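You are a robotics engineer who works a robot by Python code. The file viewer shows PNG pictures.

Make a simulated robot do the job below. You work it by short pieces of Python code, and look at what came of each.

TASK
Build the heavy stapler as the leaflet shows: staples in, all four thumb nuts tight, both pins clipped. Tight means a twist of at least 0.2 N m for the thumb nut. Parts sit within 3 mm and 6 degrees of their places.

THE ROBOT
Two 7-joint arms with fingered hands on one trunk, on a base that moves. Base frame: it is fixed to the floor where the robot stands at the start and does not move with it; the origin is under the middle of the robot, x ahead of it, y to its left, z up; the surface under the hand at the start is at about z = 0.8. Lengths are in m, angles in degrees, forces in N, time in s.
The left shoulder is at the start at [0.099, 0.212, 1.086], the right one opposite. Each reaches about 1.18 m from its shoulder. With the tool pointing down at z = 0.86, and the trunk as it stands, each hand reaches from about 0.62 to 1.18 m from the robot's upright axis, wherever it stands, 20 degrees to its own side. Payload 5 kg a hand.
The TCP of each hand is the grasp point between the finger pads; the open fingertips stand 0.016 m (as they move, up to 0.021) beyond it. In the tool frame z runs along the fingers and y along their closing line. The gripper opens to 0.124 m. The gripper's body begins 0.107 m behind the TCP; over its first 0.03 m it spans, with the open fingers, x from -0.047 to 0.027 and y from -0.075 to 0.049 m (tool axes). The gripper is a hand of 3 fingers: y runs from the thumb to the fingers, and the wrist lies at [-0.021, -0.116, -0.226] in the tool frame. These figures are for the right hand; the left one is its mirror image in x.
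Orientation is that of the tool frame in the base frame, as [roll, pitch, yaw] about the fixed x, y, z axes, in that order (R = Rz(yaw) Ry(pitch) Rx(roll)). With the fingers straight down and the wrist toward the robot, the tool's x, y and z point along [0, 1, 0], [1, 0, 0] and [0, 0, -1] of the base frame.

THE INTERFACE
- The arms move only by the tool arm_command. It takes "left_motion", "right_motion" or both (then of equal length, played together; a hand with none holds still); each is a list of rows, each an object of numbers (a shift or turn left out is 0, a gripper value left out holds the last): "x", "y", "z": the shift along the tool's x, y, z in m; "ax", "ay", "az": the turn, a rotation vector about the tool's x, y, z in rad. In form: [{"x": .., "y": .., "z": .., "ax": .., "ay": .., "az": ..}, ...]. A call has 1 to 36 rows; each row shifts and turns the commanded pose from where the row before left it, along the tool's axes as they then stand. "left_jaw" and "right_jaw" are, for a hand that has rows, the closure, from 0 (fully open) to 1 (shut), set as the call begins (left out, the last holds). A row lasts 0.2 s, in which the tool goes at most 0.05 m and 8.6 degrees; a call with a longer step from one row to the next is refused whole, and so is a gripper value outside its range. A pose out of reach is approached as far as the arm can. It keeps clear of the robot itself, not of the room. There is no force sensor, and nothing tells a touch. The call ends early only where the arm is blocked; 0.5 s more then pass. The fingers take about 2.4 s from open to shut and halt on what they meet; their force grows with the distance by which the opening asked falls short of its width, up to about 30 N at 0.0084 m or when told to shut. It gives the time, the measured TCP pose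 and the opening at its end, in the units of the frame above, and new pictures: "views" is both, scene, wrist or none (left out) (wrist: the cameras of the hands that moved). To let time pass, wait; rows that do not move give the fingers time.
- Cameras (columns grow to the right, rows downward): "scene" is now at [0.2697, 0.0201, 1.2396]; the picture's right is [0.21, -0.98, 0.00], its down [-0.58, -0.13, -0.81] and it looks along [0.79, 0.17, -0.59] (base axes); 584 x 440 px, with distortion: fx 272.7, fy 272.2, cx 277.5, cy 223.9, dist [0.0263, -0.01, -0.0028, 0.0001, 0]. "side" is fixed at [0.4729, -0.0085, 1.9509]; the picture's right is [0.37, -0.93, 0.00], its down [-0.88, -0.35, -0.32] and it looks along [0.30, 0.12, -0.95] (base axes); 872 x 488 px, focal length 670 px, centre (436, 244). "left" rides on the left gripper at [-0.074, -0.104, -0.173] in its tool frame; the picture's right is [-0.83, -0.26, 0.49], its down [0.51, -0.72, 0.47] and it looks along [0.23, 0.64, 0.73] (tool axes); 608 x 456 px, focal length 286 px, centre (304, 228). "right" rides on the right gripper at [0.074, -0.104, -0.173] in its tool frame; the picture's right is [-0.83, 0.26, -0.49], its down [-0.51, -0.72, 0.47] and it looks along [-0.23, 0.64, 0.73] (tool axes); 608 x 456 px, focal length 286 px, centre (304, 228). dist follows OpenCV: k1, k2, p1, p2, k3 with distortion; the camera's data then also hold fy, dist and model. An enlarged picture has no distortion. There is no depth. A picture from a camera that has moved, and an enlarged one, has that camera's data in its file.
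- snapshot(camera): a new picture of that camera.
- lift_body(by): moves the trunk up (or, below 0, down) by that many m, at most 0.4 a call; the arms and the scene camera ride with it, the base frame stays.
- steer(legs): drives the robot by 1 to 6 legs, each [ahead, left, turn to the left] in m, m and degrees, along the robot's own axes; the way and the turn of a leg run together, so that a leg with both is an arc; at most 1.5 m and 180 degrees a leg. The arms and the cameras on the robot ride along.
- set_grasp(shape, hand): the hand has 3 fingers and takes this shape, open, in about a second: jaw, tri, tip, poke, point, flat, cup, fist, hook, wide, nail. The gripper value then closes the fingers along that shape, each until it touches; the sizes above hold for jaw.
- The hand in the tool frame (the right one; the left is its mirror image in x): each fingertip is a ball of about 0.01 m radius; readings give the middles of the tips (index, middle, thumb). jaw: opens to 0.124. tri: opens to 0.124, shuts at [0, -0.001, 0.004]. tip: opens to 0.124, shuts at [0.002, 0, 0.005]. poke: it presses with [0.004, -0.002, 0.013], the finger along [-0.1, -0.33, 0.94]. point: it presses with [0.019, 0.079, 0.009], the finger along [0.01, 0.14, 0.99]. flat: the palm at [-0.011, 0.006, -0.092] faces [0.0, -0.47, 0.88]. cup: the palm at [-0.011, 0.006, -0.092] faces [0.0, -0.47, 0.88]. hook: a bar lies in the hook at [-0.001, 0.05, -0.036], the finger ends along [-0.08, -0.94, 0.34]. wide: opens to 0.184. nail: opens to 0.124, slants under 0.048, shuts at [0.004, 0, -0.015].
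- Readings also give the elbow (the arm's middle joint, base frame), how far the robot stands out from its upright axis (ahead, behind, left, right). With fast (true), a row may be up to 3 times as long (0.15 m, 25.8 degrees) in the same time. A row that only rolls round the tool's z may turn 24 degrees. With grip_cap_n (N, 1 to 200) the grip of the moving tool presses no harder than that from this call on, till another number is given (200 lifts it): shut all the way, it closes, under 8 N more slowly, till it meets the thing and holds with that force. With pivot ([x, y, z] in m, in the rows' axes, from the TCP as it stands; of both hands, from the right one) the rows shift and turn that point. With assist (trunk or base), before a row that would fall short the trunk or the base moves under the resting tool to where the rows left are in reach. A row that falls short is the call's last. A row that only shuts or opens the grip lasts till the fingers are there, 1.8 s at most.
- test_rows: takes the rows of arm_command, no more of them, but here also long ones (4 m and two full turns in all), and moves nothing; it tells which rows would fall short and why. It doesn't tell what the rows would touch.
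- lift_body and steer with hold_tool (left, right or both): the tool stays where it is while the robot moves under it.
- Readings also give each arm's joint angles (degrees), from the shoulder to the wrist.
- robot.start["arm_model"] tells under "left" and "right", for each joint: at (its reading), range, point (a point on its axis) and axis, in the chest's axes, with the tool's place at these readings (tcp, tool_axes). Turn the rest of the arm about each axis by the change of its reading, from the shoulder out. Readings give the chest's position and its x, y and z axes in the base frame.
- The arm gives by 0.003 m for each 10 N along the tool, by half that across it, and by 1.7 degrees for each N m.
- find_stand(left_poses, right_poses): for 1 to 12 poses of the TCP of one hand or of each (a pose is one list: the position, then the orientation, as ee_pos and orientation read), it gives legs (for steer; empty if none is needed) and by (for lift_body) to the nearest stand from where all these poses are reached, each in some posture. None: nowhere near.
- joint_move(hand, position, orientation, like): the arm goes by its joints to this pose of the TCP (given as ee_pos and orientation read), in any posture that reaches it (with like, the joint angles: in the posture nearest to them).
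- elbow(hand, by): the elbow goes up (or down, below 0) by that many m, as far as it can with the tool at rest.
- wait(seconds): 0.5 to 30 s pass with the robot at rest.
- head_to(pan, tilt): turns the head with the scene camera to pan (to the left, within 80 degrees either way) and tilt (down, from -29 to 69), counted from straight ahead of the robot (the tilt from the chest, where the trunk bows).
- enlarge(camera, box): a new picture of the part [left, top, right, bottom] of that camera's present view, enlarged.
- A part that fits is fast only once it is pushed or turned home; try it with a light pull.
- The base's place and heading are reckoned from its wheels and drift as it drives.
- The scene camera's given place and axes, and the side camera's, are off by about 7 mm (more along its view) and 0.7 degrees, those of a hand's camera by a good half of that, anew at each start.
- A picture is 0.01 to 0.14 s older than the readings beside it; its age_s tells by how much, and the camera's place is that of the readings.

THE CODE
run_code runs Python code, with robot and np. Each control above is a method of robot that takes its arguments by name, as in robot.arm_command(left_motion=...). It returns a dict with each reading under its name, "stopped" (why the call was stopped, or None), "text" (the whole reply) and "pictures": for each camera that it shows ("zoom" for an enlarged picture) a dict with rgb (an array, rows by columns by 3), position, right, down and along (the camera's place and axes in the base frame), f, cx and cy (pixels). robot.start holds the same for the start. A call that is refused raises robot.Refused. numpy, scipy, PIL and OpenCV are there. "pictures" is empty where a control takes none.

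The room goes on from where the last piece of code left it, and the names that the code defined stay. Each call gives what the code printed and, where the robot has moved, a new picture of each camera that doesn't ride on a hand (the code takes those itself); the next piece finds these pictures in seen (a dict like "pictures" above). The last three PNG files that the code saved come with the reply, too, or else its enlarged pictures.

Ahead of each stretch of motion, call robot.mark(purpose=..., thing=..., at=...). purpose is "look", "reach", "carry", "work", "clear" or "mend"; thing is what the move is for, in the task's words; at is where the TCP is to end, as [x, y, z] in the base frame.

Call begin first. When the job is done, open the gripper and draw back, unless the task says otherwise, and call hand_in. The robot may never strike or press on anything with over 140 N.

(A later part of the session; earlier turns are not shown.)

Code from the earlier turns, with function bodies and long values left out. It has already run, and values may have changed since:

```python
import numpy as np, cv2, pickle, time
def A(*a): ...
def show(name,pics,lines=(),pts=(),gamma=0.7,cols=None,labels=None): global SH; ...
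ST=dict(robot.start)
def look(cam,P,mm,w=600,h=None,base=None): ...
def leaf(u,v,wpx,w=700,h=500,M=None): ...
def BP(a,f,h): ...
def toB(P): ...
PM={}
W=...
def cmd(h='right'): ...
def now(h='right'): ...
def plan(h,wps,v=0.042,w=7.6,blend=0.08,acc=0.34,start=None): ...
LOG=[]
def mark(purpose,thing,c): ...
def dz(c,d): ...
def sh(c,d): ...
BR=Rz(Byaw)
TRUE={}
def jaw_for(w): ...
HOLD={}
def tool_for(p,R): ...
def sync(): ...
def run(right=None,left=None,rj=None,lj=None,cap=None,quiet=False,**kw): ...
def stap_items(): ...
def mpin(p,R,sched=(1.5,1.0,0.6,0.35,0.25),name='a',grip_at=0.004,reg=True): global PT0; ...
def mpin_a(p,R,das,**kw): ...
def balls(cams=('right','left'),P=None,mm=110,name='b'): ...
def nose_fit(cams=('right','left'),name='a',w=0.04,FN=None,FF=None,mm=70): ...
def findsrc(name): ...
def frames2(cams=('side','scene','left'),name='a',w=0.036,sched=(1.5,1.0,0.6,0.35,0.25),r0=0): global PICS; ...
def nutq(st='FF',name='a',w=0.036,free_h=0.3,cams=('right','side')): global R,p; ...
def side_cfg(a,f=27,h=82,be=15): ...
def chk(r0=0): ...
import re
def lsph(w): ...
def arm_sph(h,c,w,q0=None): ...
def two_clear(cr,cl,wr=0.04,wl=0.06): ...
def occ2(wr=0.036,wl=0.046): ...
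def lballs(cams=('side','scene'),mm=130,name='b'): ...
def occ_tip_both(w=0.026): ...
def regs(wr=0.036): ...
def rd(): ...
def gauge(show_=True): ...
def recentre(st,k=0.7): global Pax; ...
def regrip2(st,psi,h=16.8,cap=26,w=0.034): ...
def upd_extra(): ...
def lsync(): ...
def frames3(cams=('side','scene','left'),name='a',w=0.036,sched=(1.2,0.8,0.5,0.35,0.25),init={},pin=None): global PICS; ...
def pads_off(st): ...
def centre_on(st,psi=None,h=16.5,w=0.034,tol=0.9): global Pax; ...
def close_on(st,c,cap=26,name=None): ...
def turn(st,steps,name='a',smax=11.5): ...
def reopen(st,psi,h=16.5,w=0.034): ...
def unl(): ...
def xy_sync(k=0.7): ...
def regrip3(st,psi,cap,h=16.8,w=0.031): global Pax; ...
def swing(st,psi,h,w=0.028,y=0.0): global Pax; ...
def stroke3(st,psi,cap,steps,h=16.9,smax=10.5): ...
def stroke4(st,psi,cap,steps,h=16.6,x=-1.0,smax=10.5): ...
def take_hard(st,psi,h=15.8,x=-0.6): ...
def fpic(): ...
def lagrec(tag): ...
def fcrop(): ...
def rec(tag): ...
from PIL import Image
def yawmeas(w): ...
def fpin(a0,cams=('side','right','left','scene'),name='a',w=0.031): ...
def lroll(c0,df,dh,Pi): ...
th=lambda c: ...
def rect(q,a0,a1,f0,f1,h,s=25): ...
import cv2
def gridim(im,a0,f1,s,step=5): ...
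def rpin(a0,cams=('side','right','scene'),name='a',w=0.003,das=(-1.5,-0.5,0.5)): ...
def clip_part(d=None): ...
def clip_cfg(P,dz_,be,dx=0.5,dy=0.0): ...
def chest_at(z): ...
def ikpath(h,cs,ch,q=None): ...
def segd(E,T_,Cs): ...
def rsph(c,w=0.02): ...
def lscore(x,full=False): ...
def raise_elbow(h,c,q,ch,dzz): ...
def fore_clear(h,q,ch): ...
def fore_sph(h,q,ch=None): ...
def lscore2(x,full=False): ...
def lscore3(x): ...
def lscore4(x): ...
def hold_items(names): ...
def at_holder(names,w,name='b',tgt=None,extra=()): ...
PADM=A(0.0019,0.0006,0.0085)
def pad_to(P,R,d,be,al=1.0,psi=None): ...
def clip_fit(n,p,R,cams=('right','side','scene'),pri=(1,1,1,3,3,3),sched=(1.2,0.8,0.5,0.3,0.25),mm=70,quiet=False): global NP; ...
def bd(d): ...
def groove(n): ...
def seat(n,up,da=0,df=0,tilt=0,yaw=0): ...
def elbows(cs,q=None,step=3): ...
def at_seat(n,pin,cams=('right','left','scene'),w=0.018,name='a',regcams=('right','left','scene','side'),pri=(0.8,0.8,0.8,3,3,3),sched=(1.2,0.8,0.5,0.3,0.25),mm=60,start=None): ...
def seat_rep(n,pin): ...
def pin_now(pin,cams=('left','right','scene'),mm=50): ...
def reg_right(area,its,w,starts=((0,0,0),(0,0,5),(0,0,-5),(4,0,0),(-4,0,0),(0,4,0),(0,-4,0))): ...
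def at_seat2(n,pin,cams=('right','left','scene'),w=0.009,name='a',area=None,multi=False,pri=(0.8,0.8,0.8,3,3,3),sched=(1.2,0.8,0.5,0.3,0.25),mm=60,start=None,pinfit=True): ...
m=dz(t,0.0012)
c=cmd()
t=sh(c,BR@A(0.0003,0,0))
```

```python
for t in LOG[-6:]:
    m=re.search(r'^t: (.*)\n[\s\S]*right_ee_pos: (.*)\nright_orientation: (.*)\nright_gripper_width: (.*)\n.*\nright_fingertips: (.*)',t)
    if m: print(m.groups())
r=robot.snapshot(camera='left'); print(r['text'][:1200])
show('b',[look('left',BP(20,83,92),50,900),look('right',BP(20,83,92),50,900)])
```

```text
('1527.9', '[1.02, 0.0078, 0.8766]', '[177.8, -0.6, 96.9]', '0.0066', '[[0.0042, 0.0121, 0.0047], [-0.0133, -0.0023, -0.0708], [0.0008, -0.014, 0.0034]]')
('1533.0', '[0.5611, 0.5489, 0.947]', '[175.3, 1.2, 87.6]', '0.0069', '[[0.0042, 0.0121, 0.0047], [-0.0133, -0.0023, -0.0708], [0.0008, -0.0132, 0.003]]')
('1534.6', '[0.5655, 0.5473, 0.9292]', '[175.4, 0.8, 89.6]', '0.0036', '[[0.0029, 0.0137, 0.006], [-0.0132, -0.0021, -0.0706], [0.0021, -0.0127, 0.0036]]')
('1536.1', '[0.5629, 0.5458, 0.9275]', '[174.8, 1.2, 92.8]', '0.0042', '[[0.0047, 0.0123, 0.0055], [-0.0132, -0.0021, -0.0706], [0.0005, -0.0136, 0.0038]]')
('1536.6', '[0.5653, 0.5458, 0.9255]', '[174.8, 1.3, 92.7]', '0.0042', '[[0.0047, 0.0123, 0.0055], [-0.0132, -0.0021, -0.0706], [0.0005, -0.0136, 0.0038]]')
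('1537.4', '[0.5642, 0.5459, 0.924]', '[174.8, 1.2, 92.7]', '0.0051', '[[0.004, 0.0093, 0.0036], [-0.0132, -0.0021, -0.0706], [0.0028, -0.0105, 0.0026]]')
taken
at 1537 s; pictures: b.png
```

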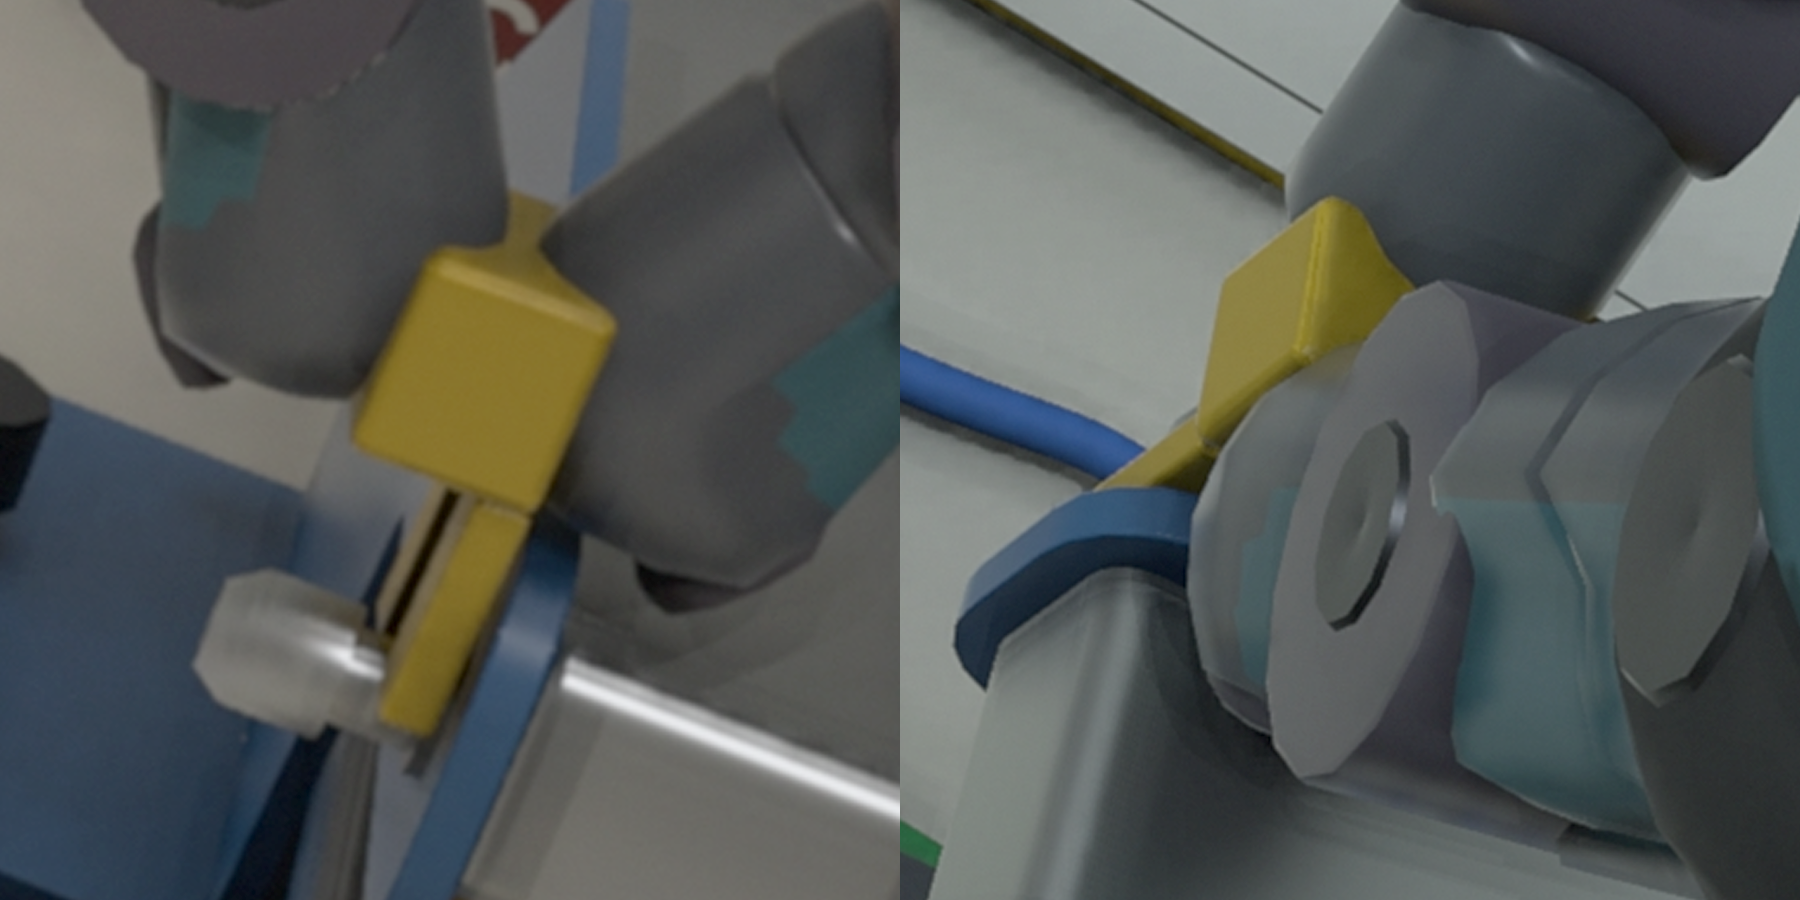

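```python
c=cmd(); run(right=[c,c,dz(c,-0.0007),dz(c,-0.0015)],rj=jaw_for(0.005),cap=4,quiet=True)
print(np.round(np.array(ST['right_fingertips'])*1e3,1).tolist())
p,R=at_seat2('clip2','pin1',mm=45)
```

```text
[[3.6, 10.0, 3.6], [-13.0, -3.4, -70.0], [1.8, -12.0, 2.1]]
   reg  left 837/1781 scene 1526/2219
   right (np.float32(896.0815), np.int64(1728)) true-cmd [ 0.1 -0.9 -0.1 -0.2  0.   0.1]
   pads in clip [-0.6 -0.2 -2.8] clip rot in base [ 1.4 -3.   3.5] [150, 243, 161]
   groove [17.66 83.55 77.41] head [-28.04  83.06  77.28]
   leg ends - groove [1.35 0.13 1.06] | seat point [1.14 0.02 5.18]
   w 0.0083
at 1539 s; pictures: scene, side, a.png
```

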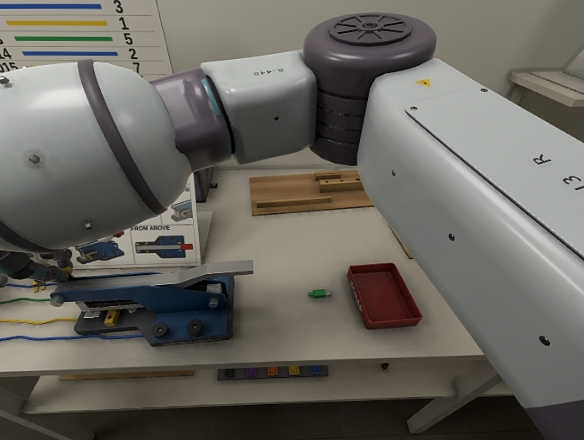

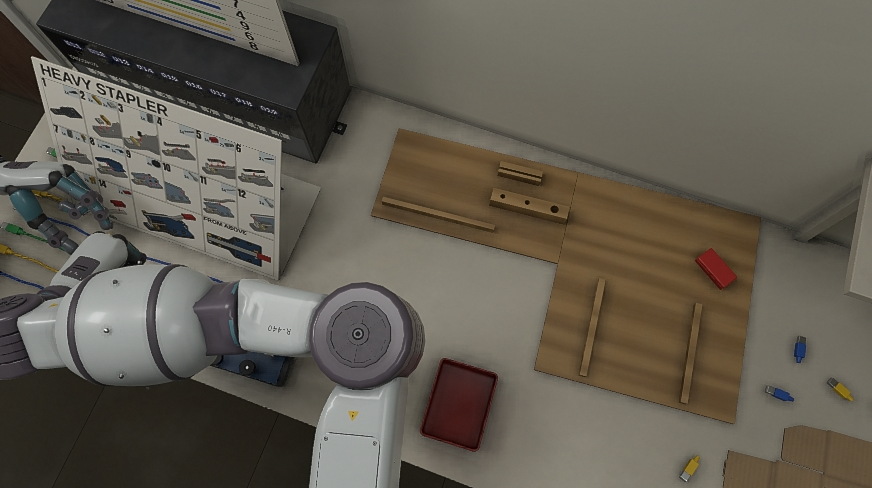

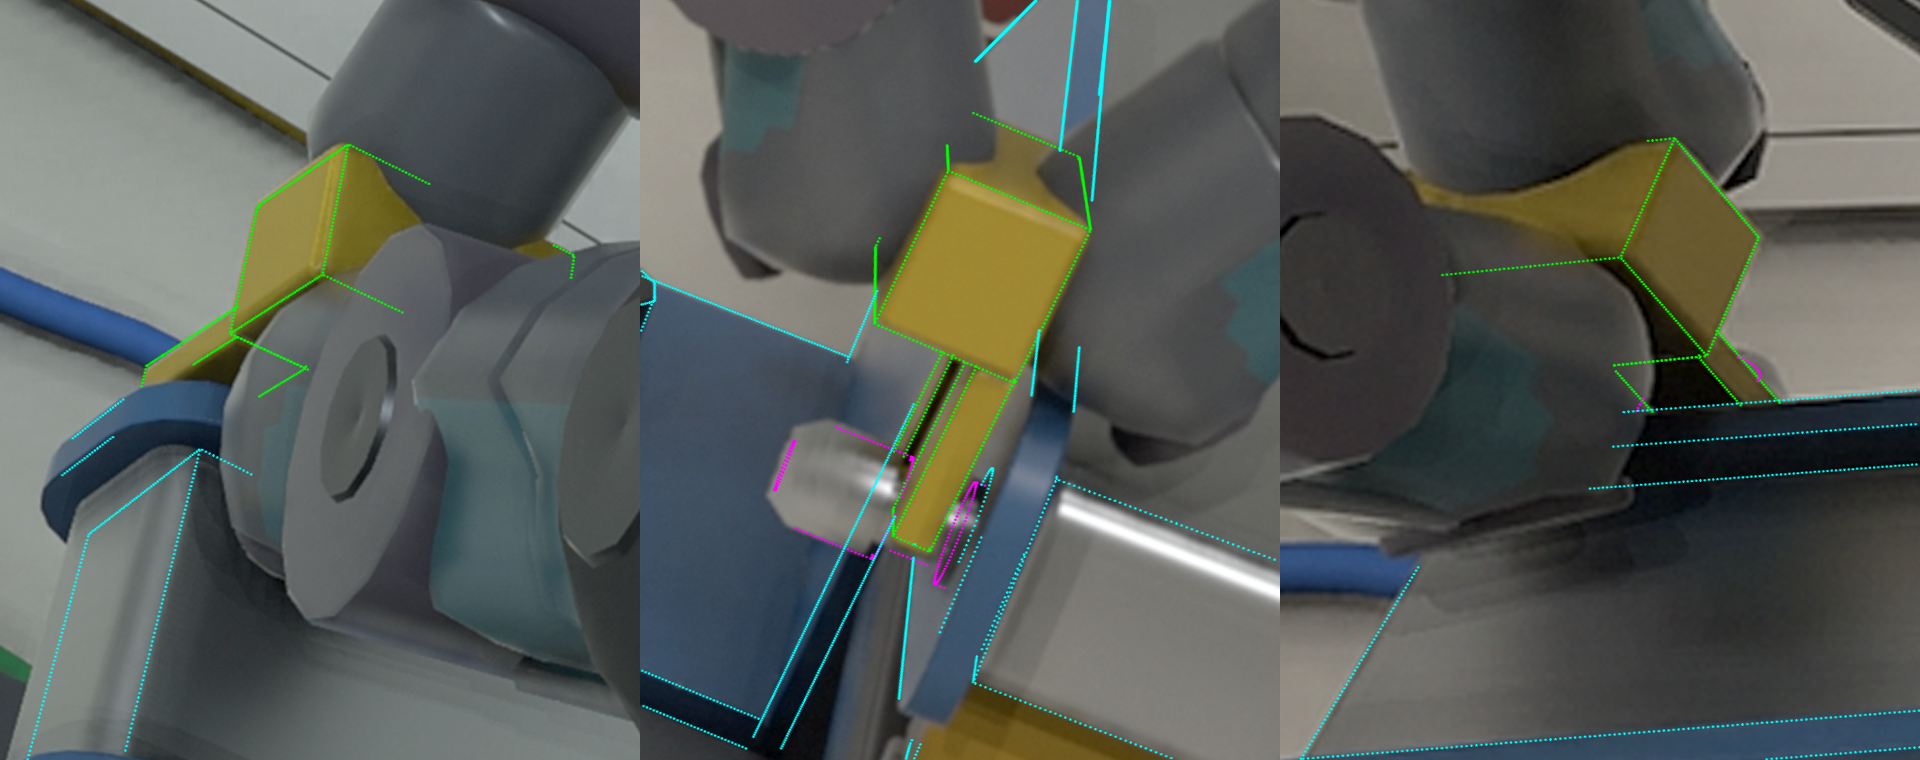

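```python
c=cmd(); t=sh(c,BR@A(-0.0007,0,-0.0008)); run(right=[t,t,t],rj=jaw_for(0.0125),cap=4,quiet=True)
print(np.round(np.array(ST['right_fingertips'])*1e3,1).tolist())
show('b',[look('left',BP(20,83,88),50,900),look('scene',BP(20,83,88),60,900)])
```

```text
[[4.1, 12.0, 3.7], [-12.9, -3.0, -69.5], [2.0, -13.5, 2.3]]
at 1540 s; pictures: scene, side, b.png
```

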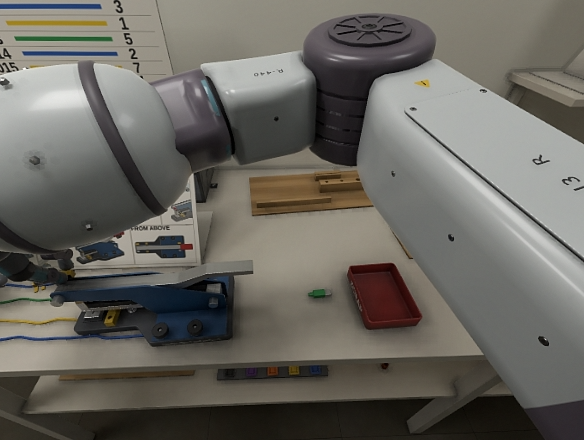

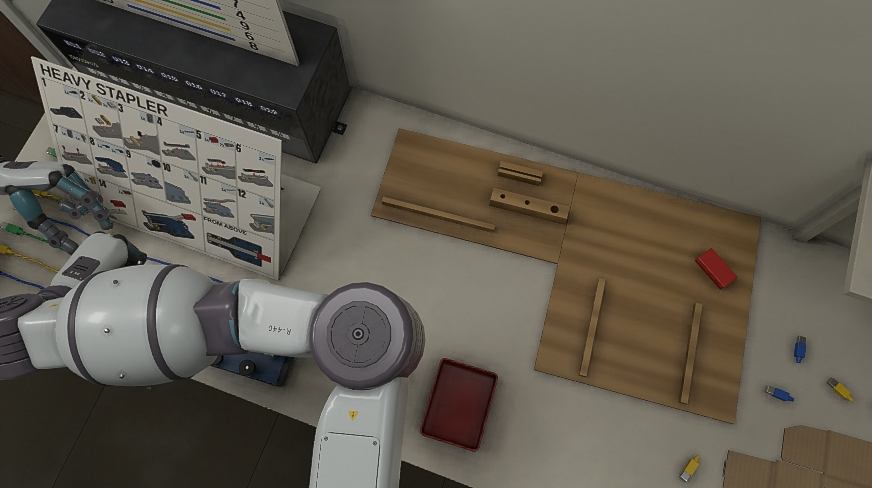

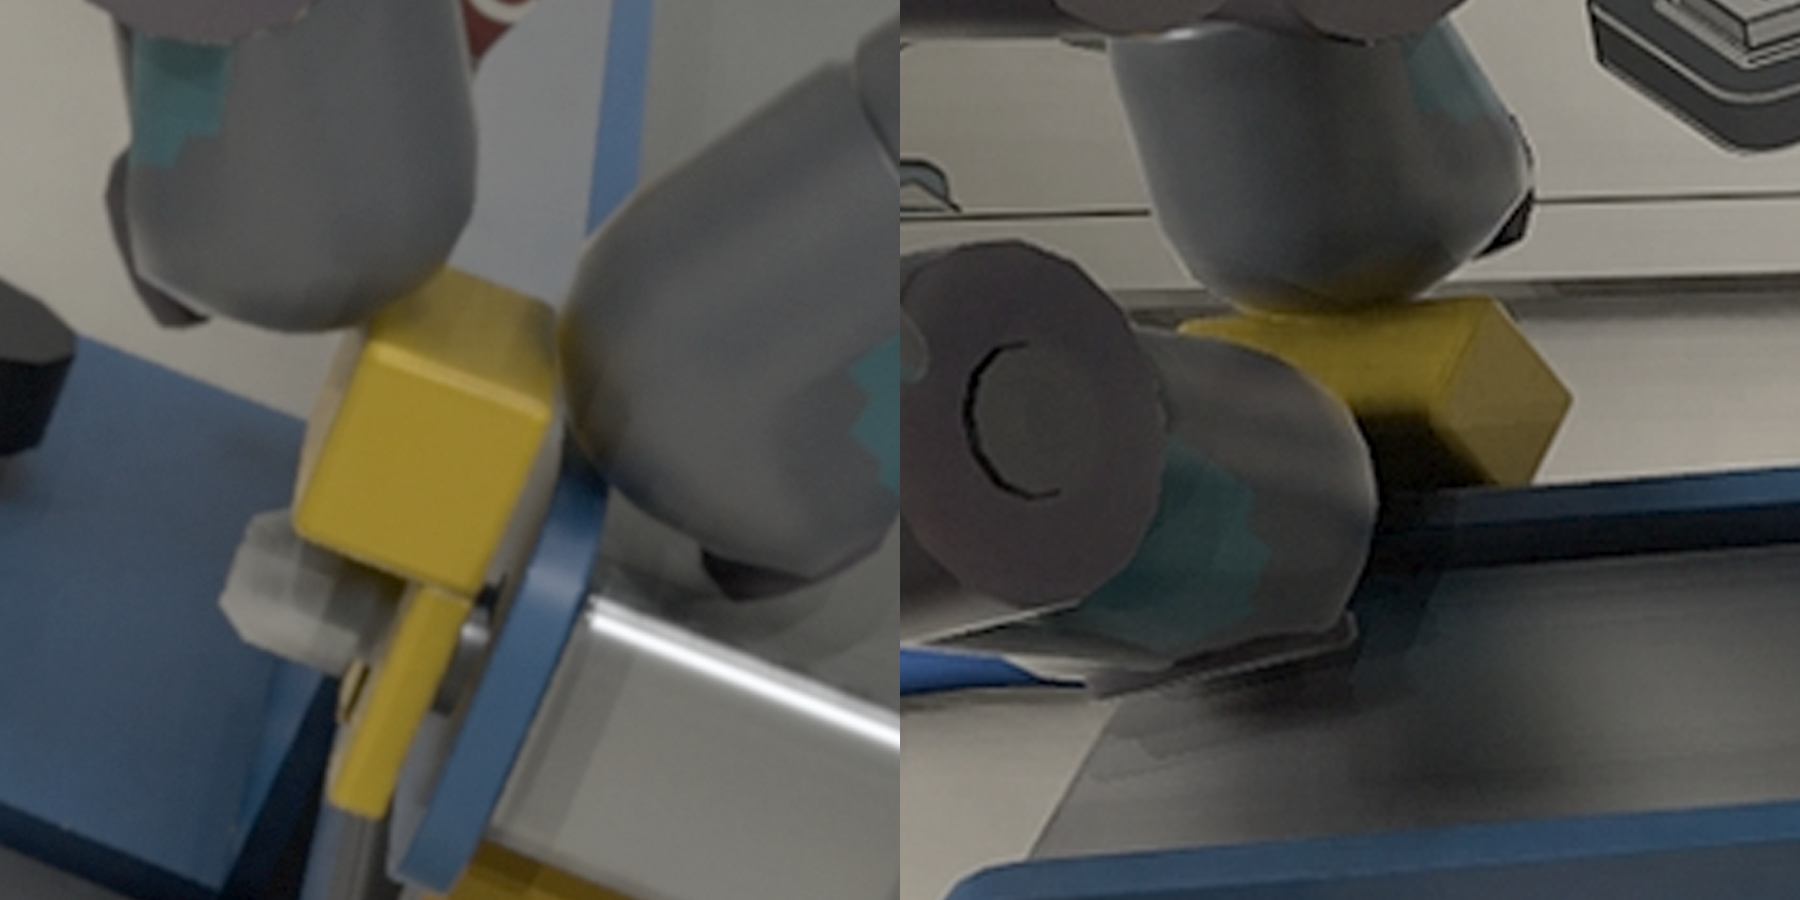

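```python
p,R=at_seat2('clip2','pin1',mm=50,start=seat('pin1',-5.5,da=0.5),cams=('left','scene','right'),w=0.0125,pri=(1,1,1,3,3,3)); HOLD.clear()
im=leaf(690,850,420,1600,900); im=im.rgb if hasattr(im,'rgb') else im
pts=[((-54,-65,18.25),(918,596)),((-54,-123,18.25),(1140,531)),((-27.2,83,78.2),(297,478)),((-27.2,-155,35),(1205,385))]
def drawleaf(M,items,im,s=1):
    im=np.ascontiguousarray(im.copy())
    for part,p,R in items:
        for l in part.L:
            X=np.array([toB(p+R@v*1e-3) for v in l]); uv=np.c_[X,np.ones(len(X))]@M
            cv2.polylines(im,[np.round(uv*8).astype(np.int32)],False,(0,255,0),1,cv2.LINE_AA,3)
    return im
def Mof(x):
    az,el,s,u0,v0=x; az,el=np.radians([az,el]); r=A(-np.sin(az),-np.cos(az),0); d=A(-np.cos(az)*np.sin(el),np.sin(az)*np.sin(el),-np.cos(el))
    return np.r_[np.c_[r,d]*s,[[u0,v0]]]
from scipy.optimize import least_squares
X=np.array([a for a,b in pts],float); U=np.array([b for a,b in pts],float)
r=least_squares(lambda x:(np.c_[X,np.ones(4)]@Mof(x)-U).ravel(),A(29,26,4.4,550,650)); print(r.x,r.fun.round(1)); M=Mof(r.x)
its=stap_items()+[(PM['pin'],*W['pin1']),(PM['pin'],*W['pin2']),(PM['clip'],*seat('pin1',-5.5)),(PM['clip'],*seat('pin2',-5.5))]
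g_=(255*(np.asarray(im)/255.)**0.7).astype(np.uint8); Image.fromarray(drawleaf(M,its,g_)).save('b.png')
```

```text
reg  left 799/1773 scene 1519/2217
   right (np.float32(889.84595), np.int64(1719)) true-cmd [ 0.2 -0.9 -0.  -0.2  0.   0.1]
   pads in clip [-1.5 -0.6  5.7] clip rot in base [-1.  -0.4  1.8] [247, 152, 163]
   groove [17.66 83.32 77.31] head [-28.04  83.08  77.28]
   leg ends - groove [ 0.63 -0.2  -7.93] | seat point [ 0.6  -0.13 -3.8 ]
   w 0.0132
[ 29.0654  30.5503   4.3637 556.0134 629.4685] [ 0.4 -0.5 -0.4  2.   0.1 -0.2 -0.1 -1.3]
at 1540 s; pictures: a.png, b.png
```

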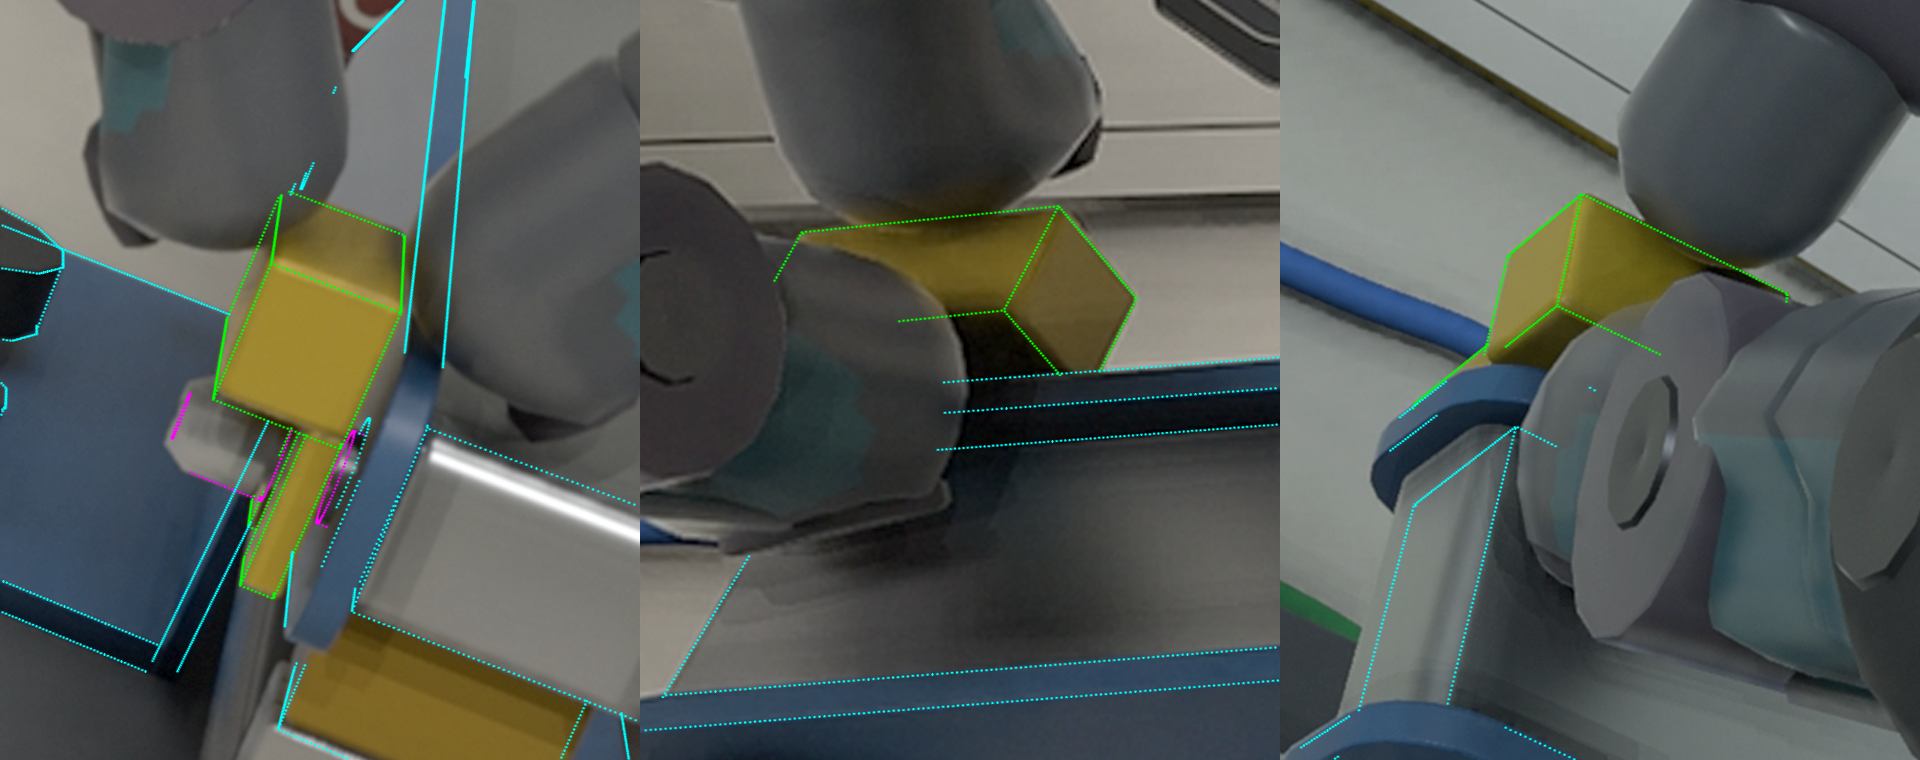

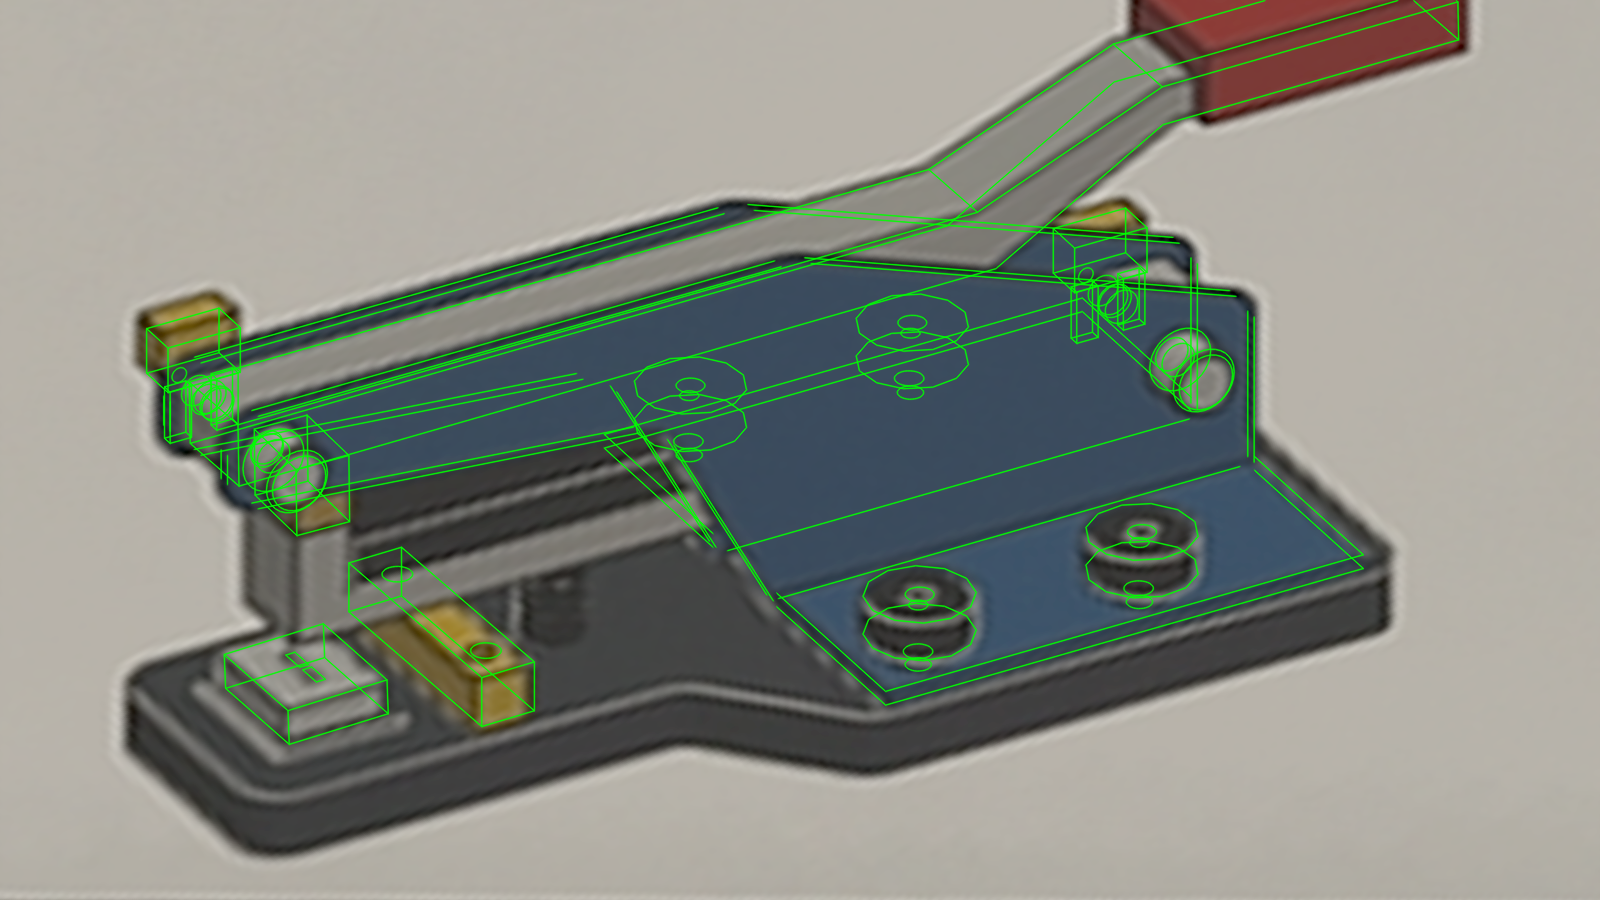

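```python
p0c,R0c=W['clip2']; tp,tR=TRUE['right']; print(np.round(toB(tp+tR@PADM),1),np.round(toB(p0c),1))
c=cmd(); e=(p0c-(tp+tR@PADM))@BR; u=sh(c,BR@A(e[0]-0.0012,e[1]+0.0005,0.0075))
mark('work','clip',dz(u,-0.007)); run(right=[dz(c,0.004),u,u,u],rj=1.0,cap=12,quiet=True)
p,R=at_seat2('clip2','pin1',mm=50,start=W['clip2'],cams=('left','scene','right'),w=0.001,pri=(0.7,0.7,0.7,2,2,2)); HOLD.clear(); print(np.round(np.array(ST['right_fingertips'])*1e3,1).tolist())
```

```text
[ 20.3  83.1 100.6] [21.8 83.7 94.9]
   reg  left 800/1794 scene 1551/2242
   right (np.float32(919.38556), np.int64(1783)) true-cmd [-0.7 -1.6 -0.4 -0.2 -0.   0.1]
   pads in clip [-2.  -0.1 12.3] clip rot in base [-0.8  0.   1.8] [278, 168, 172]
   groove [17.66 83.42 77.38] head [-28.03  83.11  77.29]
   leg ends - groove [ 0.3  -0.47 -7.53] | seat point [ 0.3  -0.41 -3.4 ]
   w 0.0007
[[3.5, 12.3, 4.9], [-13.2, -3.7, -56.5], [-1.2, -7.6, 2.8]]
at 1542 s; pictures: scene, side, a.png
```

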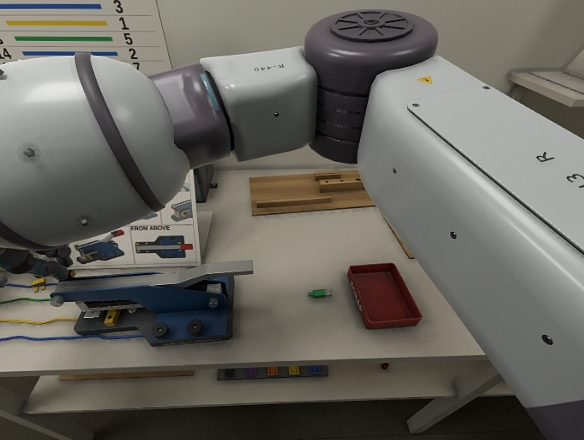

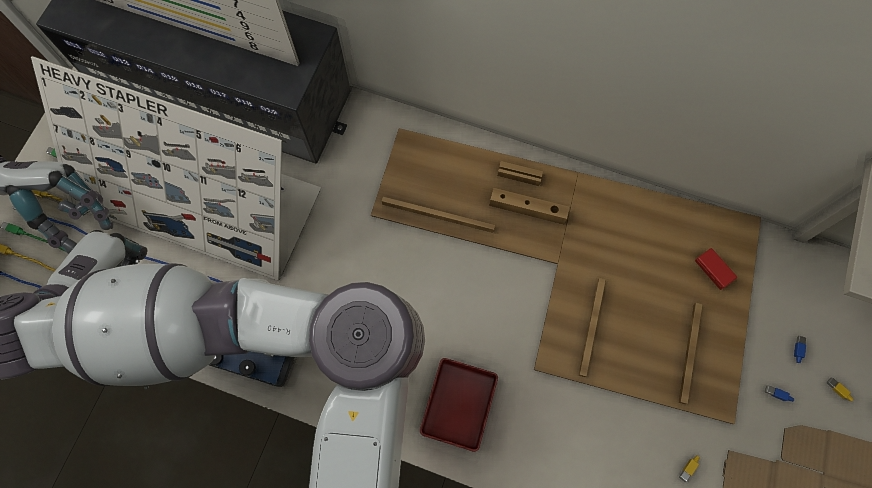

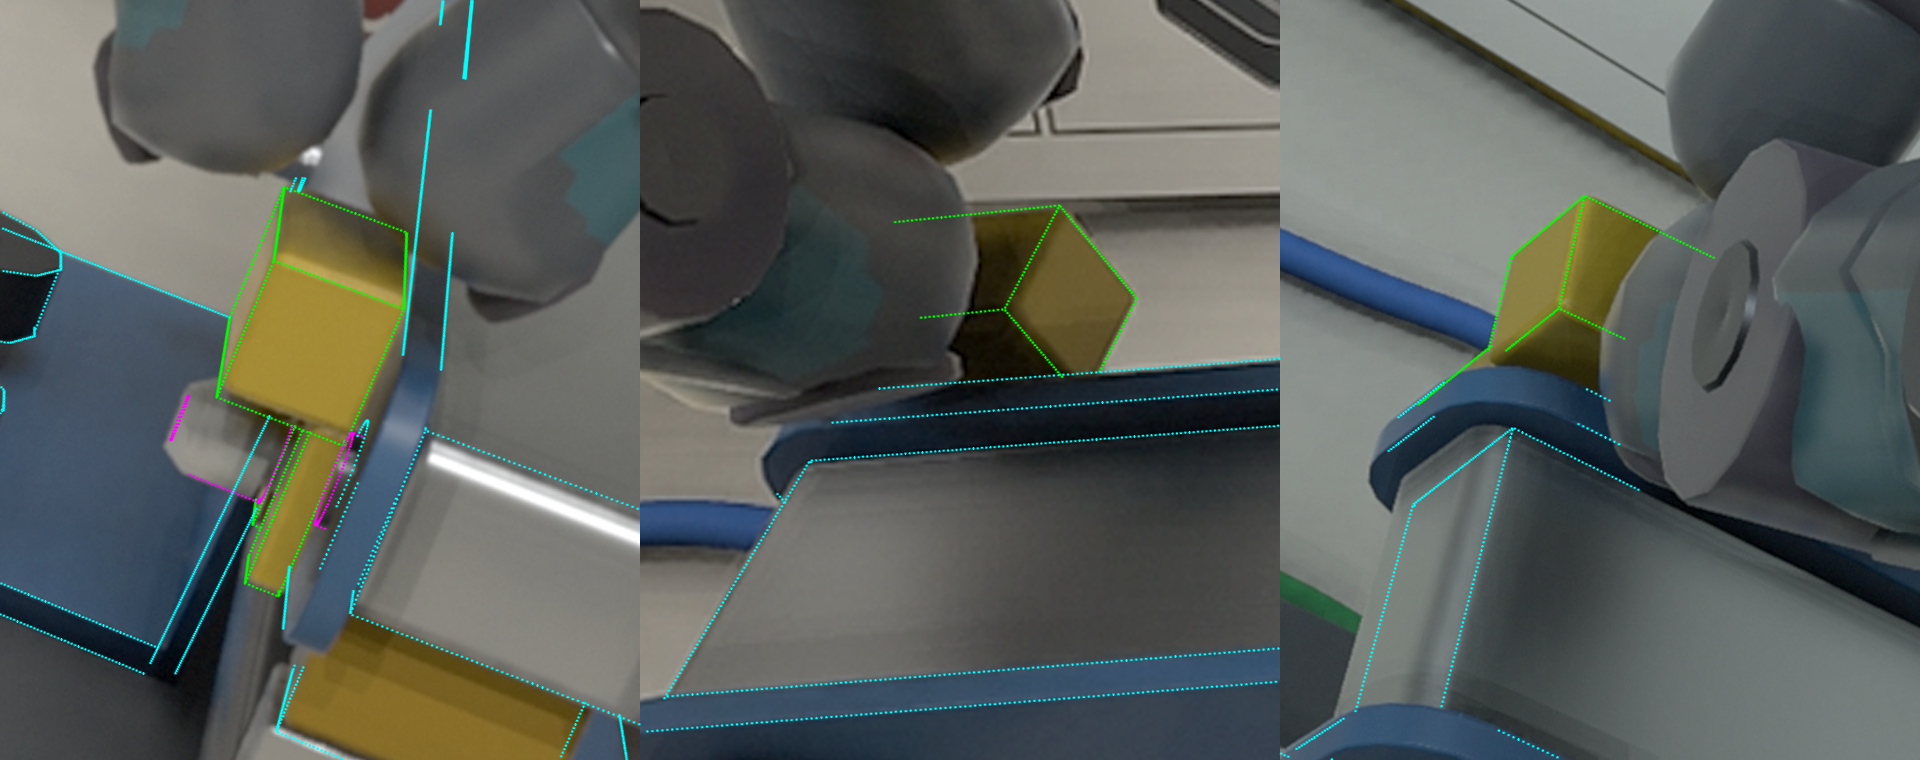

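```python
print(np.round(cmd('right'),4), np.round(now('right'),4))
print(np.round(cmd('left'),4), np.round(now('left'),4))
for n in ['at_seat2','seat','seat_rep','run','plan','mark','look','clip_fit','sync','lsync','tipclear','pad_to','pinch']:
    print(findsrc(n)); print('-----')
```

```text
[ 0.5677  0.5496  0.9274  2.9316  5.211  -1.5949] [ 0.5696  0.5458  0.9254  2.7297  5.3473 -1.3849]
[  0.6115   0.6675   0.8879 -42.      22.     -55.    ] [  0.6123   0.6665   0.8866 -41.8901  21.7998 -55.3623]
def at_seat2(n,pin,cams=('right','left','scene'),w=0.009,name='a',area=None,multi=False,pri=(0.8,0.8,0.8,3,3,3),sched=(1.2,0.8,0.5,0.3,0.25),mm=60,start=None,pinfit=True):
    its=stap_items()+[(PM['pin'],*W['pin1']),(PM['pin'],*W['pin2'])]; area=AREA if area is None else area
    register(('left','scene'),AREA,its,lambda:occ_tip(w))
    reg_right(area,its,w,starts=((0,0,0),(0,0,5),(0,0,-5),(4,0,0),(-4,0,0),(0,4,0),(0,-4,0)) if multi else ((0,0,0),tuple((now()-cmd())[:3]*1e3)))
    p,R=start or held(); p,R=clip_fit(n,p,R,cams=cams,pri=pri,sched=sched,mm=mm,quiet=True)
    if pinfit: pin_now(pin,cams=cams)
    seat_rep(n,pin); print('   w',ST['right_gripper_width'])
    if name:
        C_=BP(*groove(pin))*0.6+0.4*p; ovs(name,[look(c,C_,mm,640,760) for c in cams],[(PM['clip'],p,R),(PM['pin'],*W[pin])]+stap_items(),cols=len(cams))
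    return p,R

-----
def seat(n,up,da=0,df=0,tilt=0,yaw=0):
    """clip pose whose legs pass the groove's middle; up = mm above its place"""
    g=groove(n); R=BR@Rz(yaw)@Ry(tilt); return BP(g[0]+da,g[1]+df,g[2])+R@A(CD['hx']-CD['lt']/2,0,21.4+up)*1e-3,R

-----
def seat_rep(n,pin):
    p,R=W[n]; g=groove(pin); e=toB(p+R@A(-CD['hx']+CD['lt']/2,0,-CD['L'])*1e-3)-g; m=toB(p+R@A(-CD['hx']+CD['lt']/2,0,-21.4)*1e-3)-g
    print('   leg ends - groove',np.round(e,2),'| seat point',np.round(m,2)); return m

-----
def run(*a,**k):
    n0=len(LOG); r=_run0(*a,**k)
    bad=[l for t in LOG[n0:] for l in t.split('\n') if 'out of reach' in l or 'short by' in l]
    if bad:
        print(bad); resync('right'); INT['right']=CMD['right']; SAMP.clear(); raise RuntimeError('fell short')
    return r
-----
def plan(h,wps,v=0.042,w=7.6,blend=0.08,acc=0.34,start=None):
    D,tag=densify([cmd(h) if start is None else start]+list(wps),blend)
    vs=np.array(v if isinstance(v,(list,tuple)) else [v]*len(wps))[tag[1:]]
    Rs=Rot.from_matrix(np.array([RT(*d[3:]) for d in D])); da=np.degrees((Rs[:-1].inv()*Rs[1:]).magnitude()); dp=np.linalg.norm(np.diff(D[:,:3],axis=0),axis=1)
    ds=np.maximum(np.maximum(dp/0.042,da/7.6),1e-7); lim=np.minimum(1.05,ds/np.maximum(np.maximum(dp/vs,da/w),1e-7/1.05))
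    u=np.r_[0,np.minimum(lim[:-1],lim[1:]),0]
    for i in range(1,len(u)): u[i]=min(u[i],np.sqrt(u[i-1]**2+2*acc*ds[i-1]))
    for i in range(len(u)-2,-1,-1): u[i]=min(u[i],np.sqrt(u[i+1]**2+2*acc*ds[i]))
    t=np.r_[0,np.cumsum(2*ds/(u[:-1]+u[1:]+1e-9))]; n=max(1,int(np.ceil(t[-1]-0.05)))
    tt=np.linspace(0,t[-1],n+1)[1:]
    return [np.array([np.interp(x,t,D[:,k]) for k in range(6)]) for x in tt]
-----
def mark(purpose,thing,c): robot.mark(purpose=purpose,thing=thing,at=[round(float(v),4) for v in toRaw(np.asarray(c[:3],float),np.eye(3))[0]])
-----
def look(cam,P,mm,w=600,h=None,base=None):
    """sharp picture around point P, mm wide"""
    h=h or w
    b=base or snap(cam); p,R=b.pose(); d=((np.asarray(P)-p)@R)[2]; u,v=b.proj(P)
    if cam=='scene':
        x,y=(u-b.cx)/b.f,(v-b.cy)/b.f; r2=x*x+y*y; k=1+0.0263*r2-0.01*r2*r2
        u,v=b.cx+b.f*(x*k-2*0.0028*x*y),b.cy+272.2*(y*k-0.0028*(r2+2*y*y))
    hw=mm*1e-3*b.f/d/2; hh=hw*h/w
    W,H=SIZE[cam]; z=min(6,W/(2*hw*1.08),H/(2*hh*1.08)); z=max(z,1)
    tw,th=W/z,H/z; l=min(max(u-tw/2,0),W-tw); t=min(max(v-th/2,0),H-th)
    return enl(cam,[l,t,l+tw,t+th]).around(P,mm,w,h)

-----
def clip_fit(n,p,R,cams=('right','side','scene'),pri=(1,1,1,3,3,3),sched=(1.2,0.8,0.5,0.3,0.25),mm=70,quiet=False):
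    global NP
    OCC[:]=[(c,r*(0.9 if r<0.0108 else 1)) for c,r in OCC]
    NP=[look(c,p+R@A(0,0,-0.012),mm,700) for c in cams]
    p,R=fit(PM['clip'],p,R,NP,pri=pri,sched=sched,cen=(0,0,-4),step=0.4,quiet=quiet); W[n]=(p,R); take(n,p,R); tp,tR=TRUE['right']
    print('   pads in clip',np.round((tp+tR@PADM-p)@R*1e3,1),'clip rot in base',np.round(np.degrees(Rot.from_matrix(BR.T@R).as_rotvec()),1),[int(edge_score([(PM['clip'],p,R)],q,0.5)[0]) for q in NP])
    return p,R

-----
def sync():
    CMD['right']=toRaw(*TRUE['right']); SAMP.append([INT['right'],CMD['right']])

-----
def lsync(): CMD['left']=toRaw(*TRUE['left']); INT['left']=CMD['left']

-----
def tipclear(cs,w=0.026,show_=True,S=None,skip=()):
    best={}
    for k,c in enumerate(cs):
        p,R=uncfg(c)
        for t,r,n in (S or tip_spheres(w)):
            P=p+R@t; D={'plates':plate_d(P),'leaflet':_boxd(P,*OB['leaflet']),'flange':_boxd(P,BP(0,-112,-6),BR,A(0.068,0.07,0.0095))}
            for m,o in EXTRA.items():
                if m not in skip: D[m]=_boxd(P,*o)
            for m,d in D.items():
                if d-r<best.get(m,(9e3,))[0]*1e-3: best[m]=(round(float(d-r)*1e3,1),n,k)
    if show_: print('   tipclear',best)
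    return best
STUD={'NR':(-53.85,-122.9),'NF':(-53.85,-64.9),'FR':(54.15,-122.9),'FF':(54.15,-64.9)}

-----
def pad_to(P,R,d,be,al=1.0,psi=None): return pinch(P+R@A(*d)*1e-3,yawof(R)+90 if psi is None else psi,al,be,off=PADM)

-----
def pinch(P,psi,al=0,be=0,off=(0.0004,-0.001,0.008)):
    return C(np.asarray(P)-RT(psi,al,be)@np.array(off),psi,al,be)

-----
at 1542 s; pictures: none, as the robot has not moved
```

```python
p0,R0=W['clip2']; 
p,R=at_seat2('clip2','pin1',start=W['clip2'],w=0.001); HOLD.clear()
print(np.round(toB(p),2), np.round(now()-cmd(),4), np.round(toB(TRUE['right'][0]),1))
```

```text
reg  left 783/1789 scene 1540/2243
   right (np.float32(927.99713), np.int64(1785)) true-cmd [-0.8 -1.6 -0.4 -0.2 -0.   0.1]
   pads in clip [-2.1  0.5 12.1] clip rot in base [0.5 0.1 1.9] [166, 254, 161]
   groove [17.67 83.5  77.41] head [-28.03  83.13  77.29]
   leg ends - groove [ 0.29 -0.21 -7.33] | seat point [ 0.29 -0.24 -3.21]
   w 0.0007
[21.68 83.2  95.6 ] [ 0.002  -0.0038 -0.002  -0.2018  0.1363  0.21  ] [ 18.2  81.9 116.2]
at 1542 s; pictures: a.png
```

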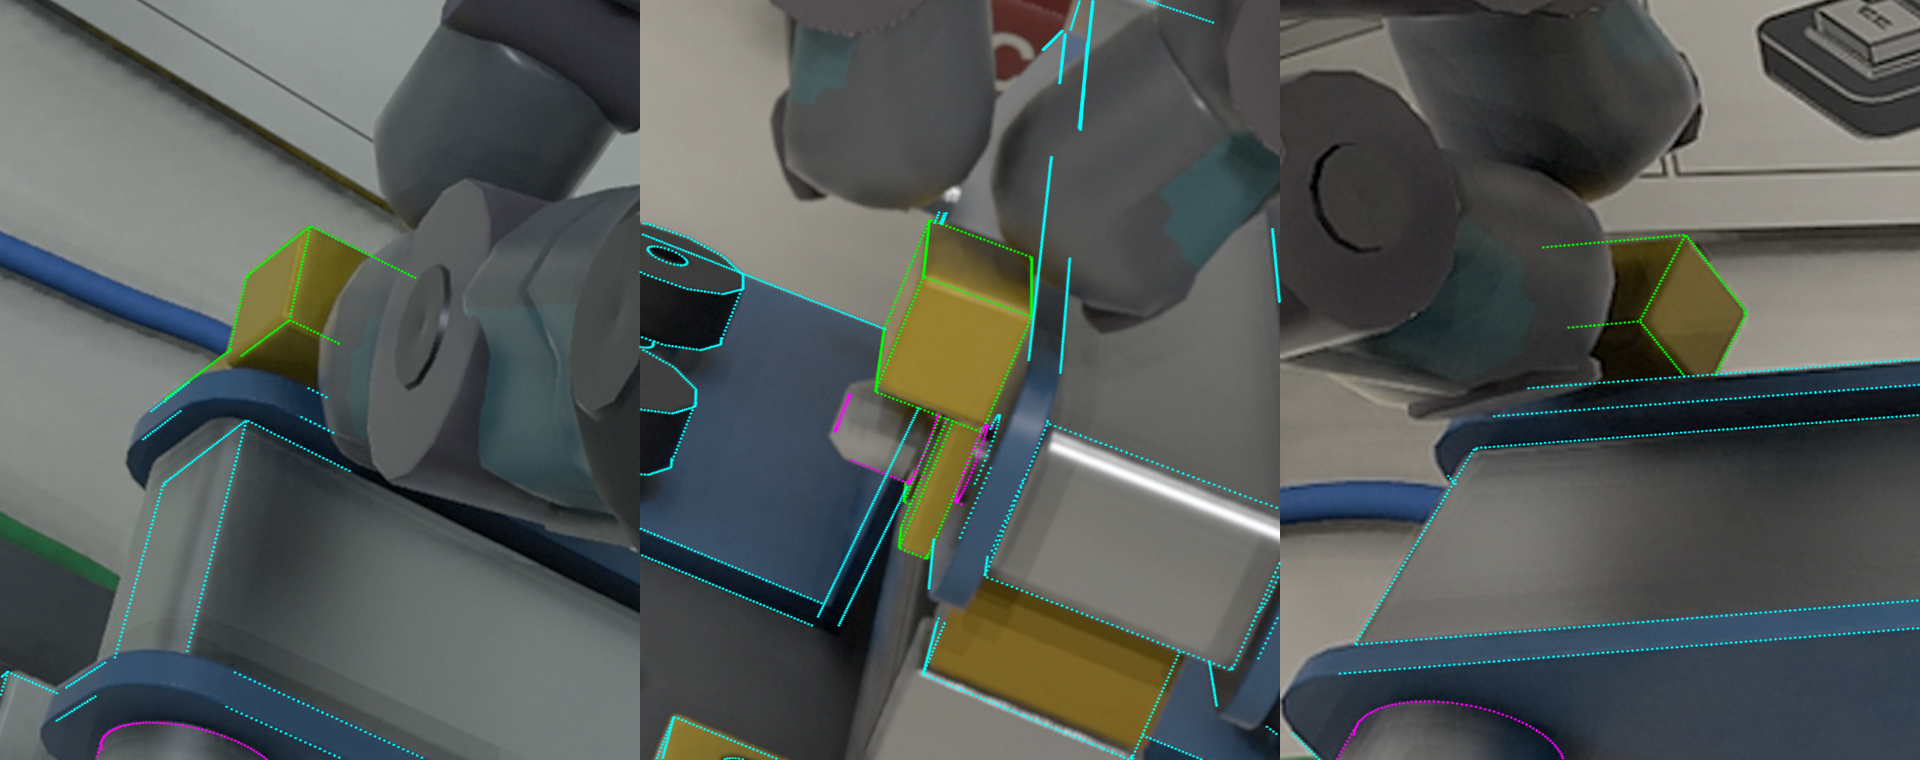

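```python
sync()
c0=cmd('right'); d=BR@A(1.5,-0.4,0)*1e-3
c1=c0.copy(); c1[:3]+=d+A(0,0,-0.0025); c2=c1.copy(); c2[2]-=0.0042
mark('work','front clip',c2)
cs=plan('right',[c1,c2],v=[0.003,0.002],blend=0.001)
print(len(cs)); run(right=cs)
print(np.round(now()-cmd(),4))
pb=W['clip2']
p,R=at_seat2('clip2','pin1',start=W['clip2'],w=0.001); HOLD.clear(); print(np.round(toB(p),2))
```

```text
4
right at [0.5705 0.5458 0.923 ] [ 2.7  5.3 -1.3] err mm/deg [ 2.1 -1.9  2.7  0.   0.2  0.2] w 0.0000 q [ 132  -11  -94  104   58 -100  110] elb [0.58 0.11 1.19] t 1542.9
[ 0.0021 -0.0019  0.0027  0.0013  0.1668  0.2316]
   reg  left 784/1709 scene 1518/2219
   right (np.float32(924.23816), np.int64(1781)) true-cmd [-0.8  0.5  4.  -0.  -0.   0. ]
   pads in clip [-1.2  0.7  9.2] clip rot in base [0.8 0.  2.6] [158, 244, 148]
   groove [17.68 83.52 77.37] head [-28.02  83.12  77.27]
   leg ends - groove [ 0.25 -0.19 -7.11] | seat point [ 0.26 -0.25 -2.98]
   w 0.0
[21.63 83.13 95.78]
at 1543 s; pictures: scene, side, a.png
```

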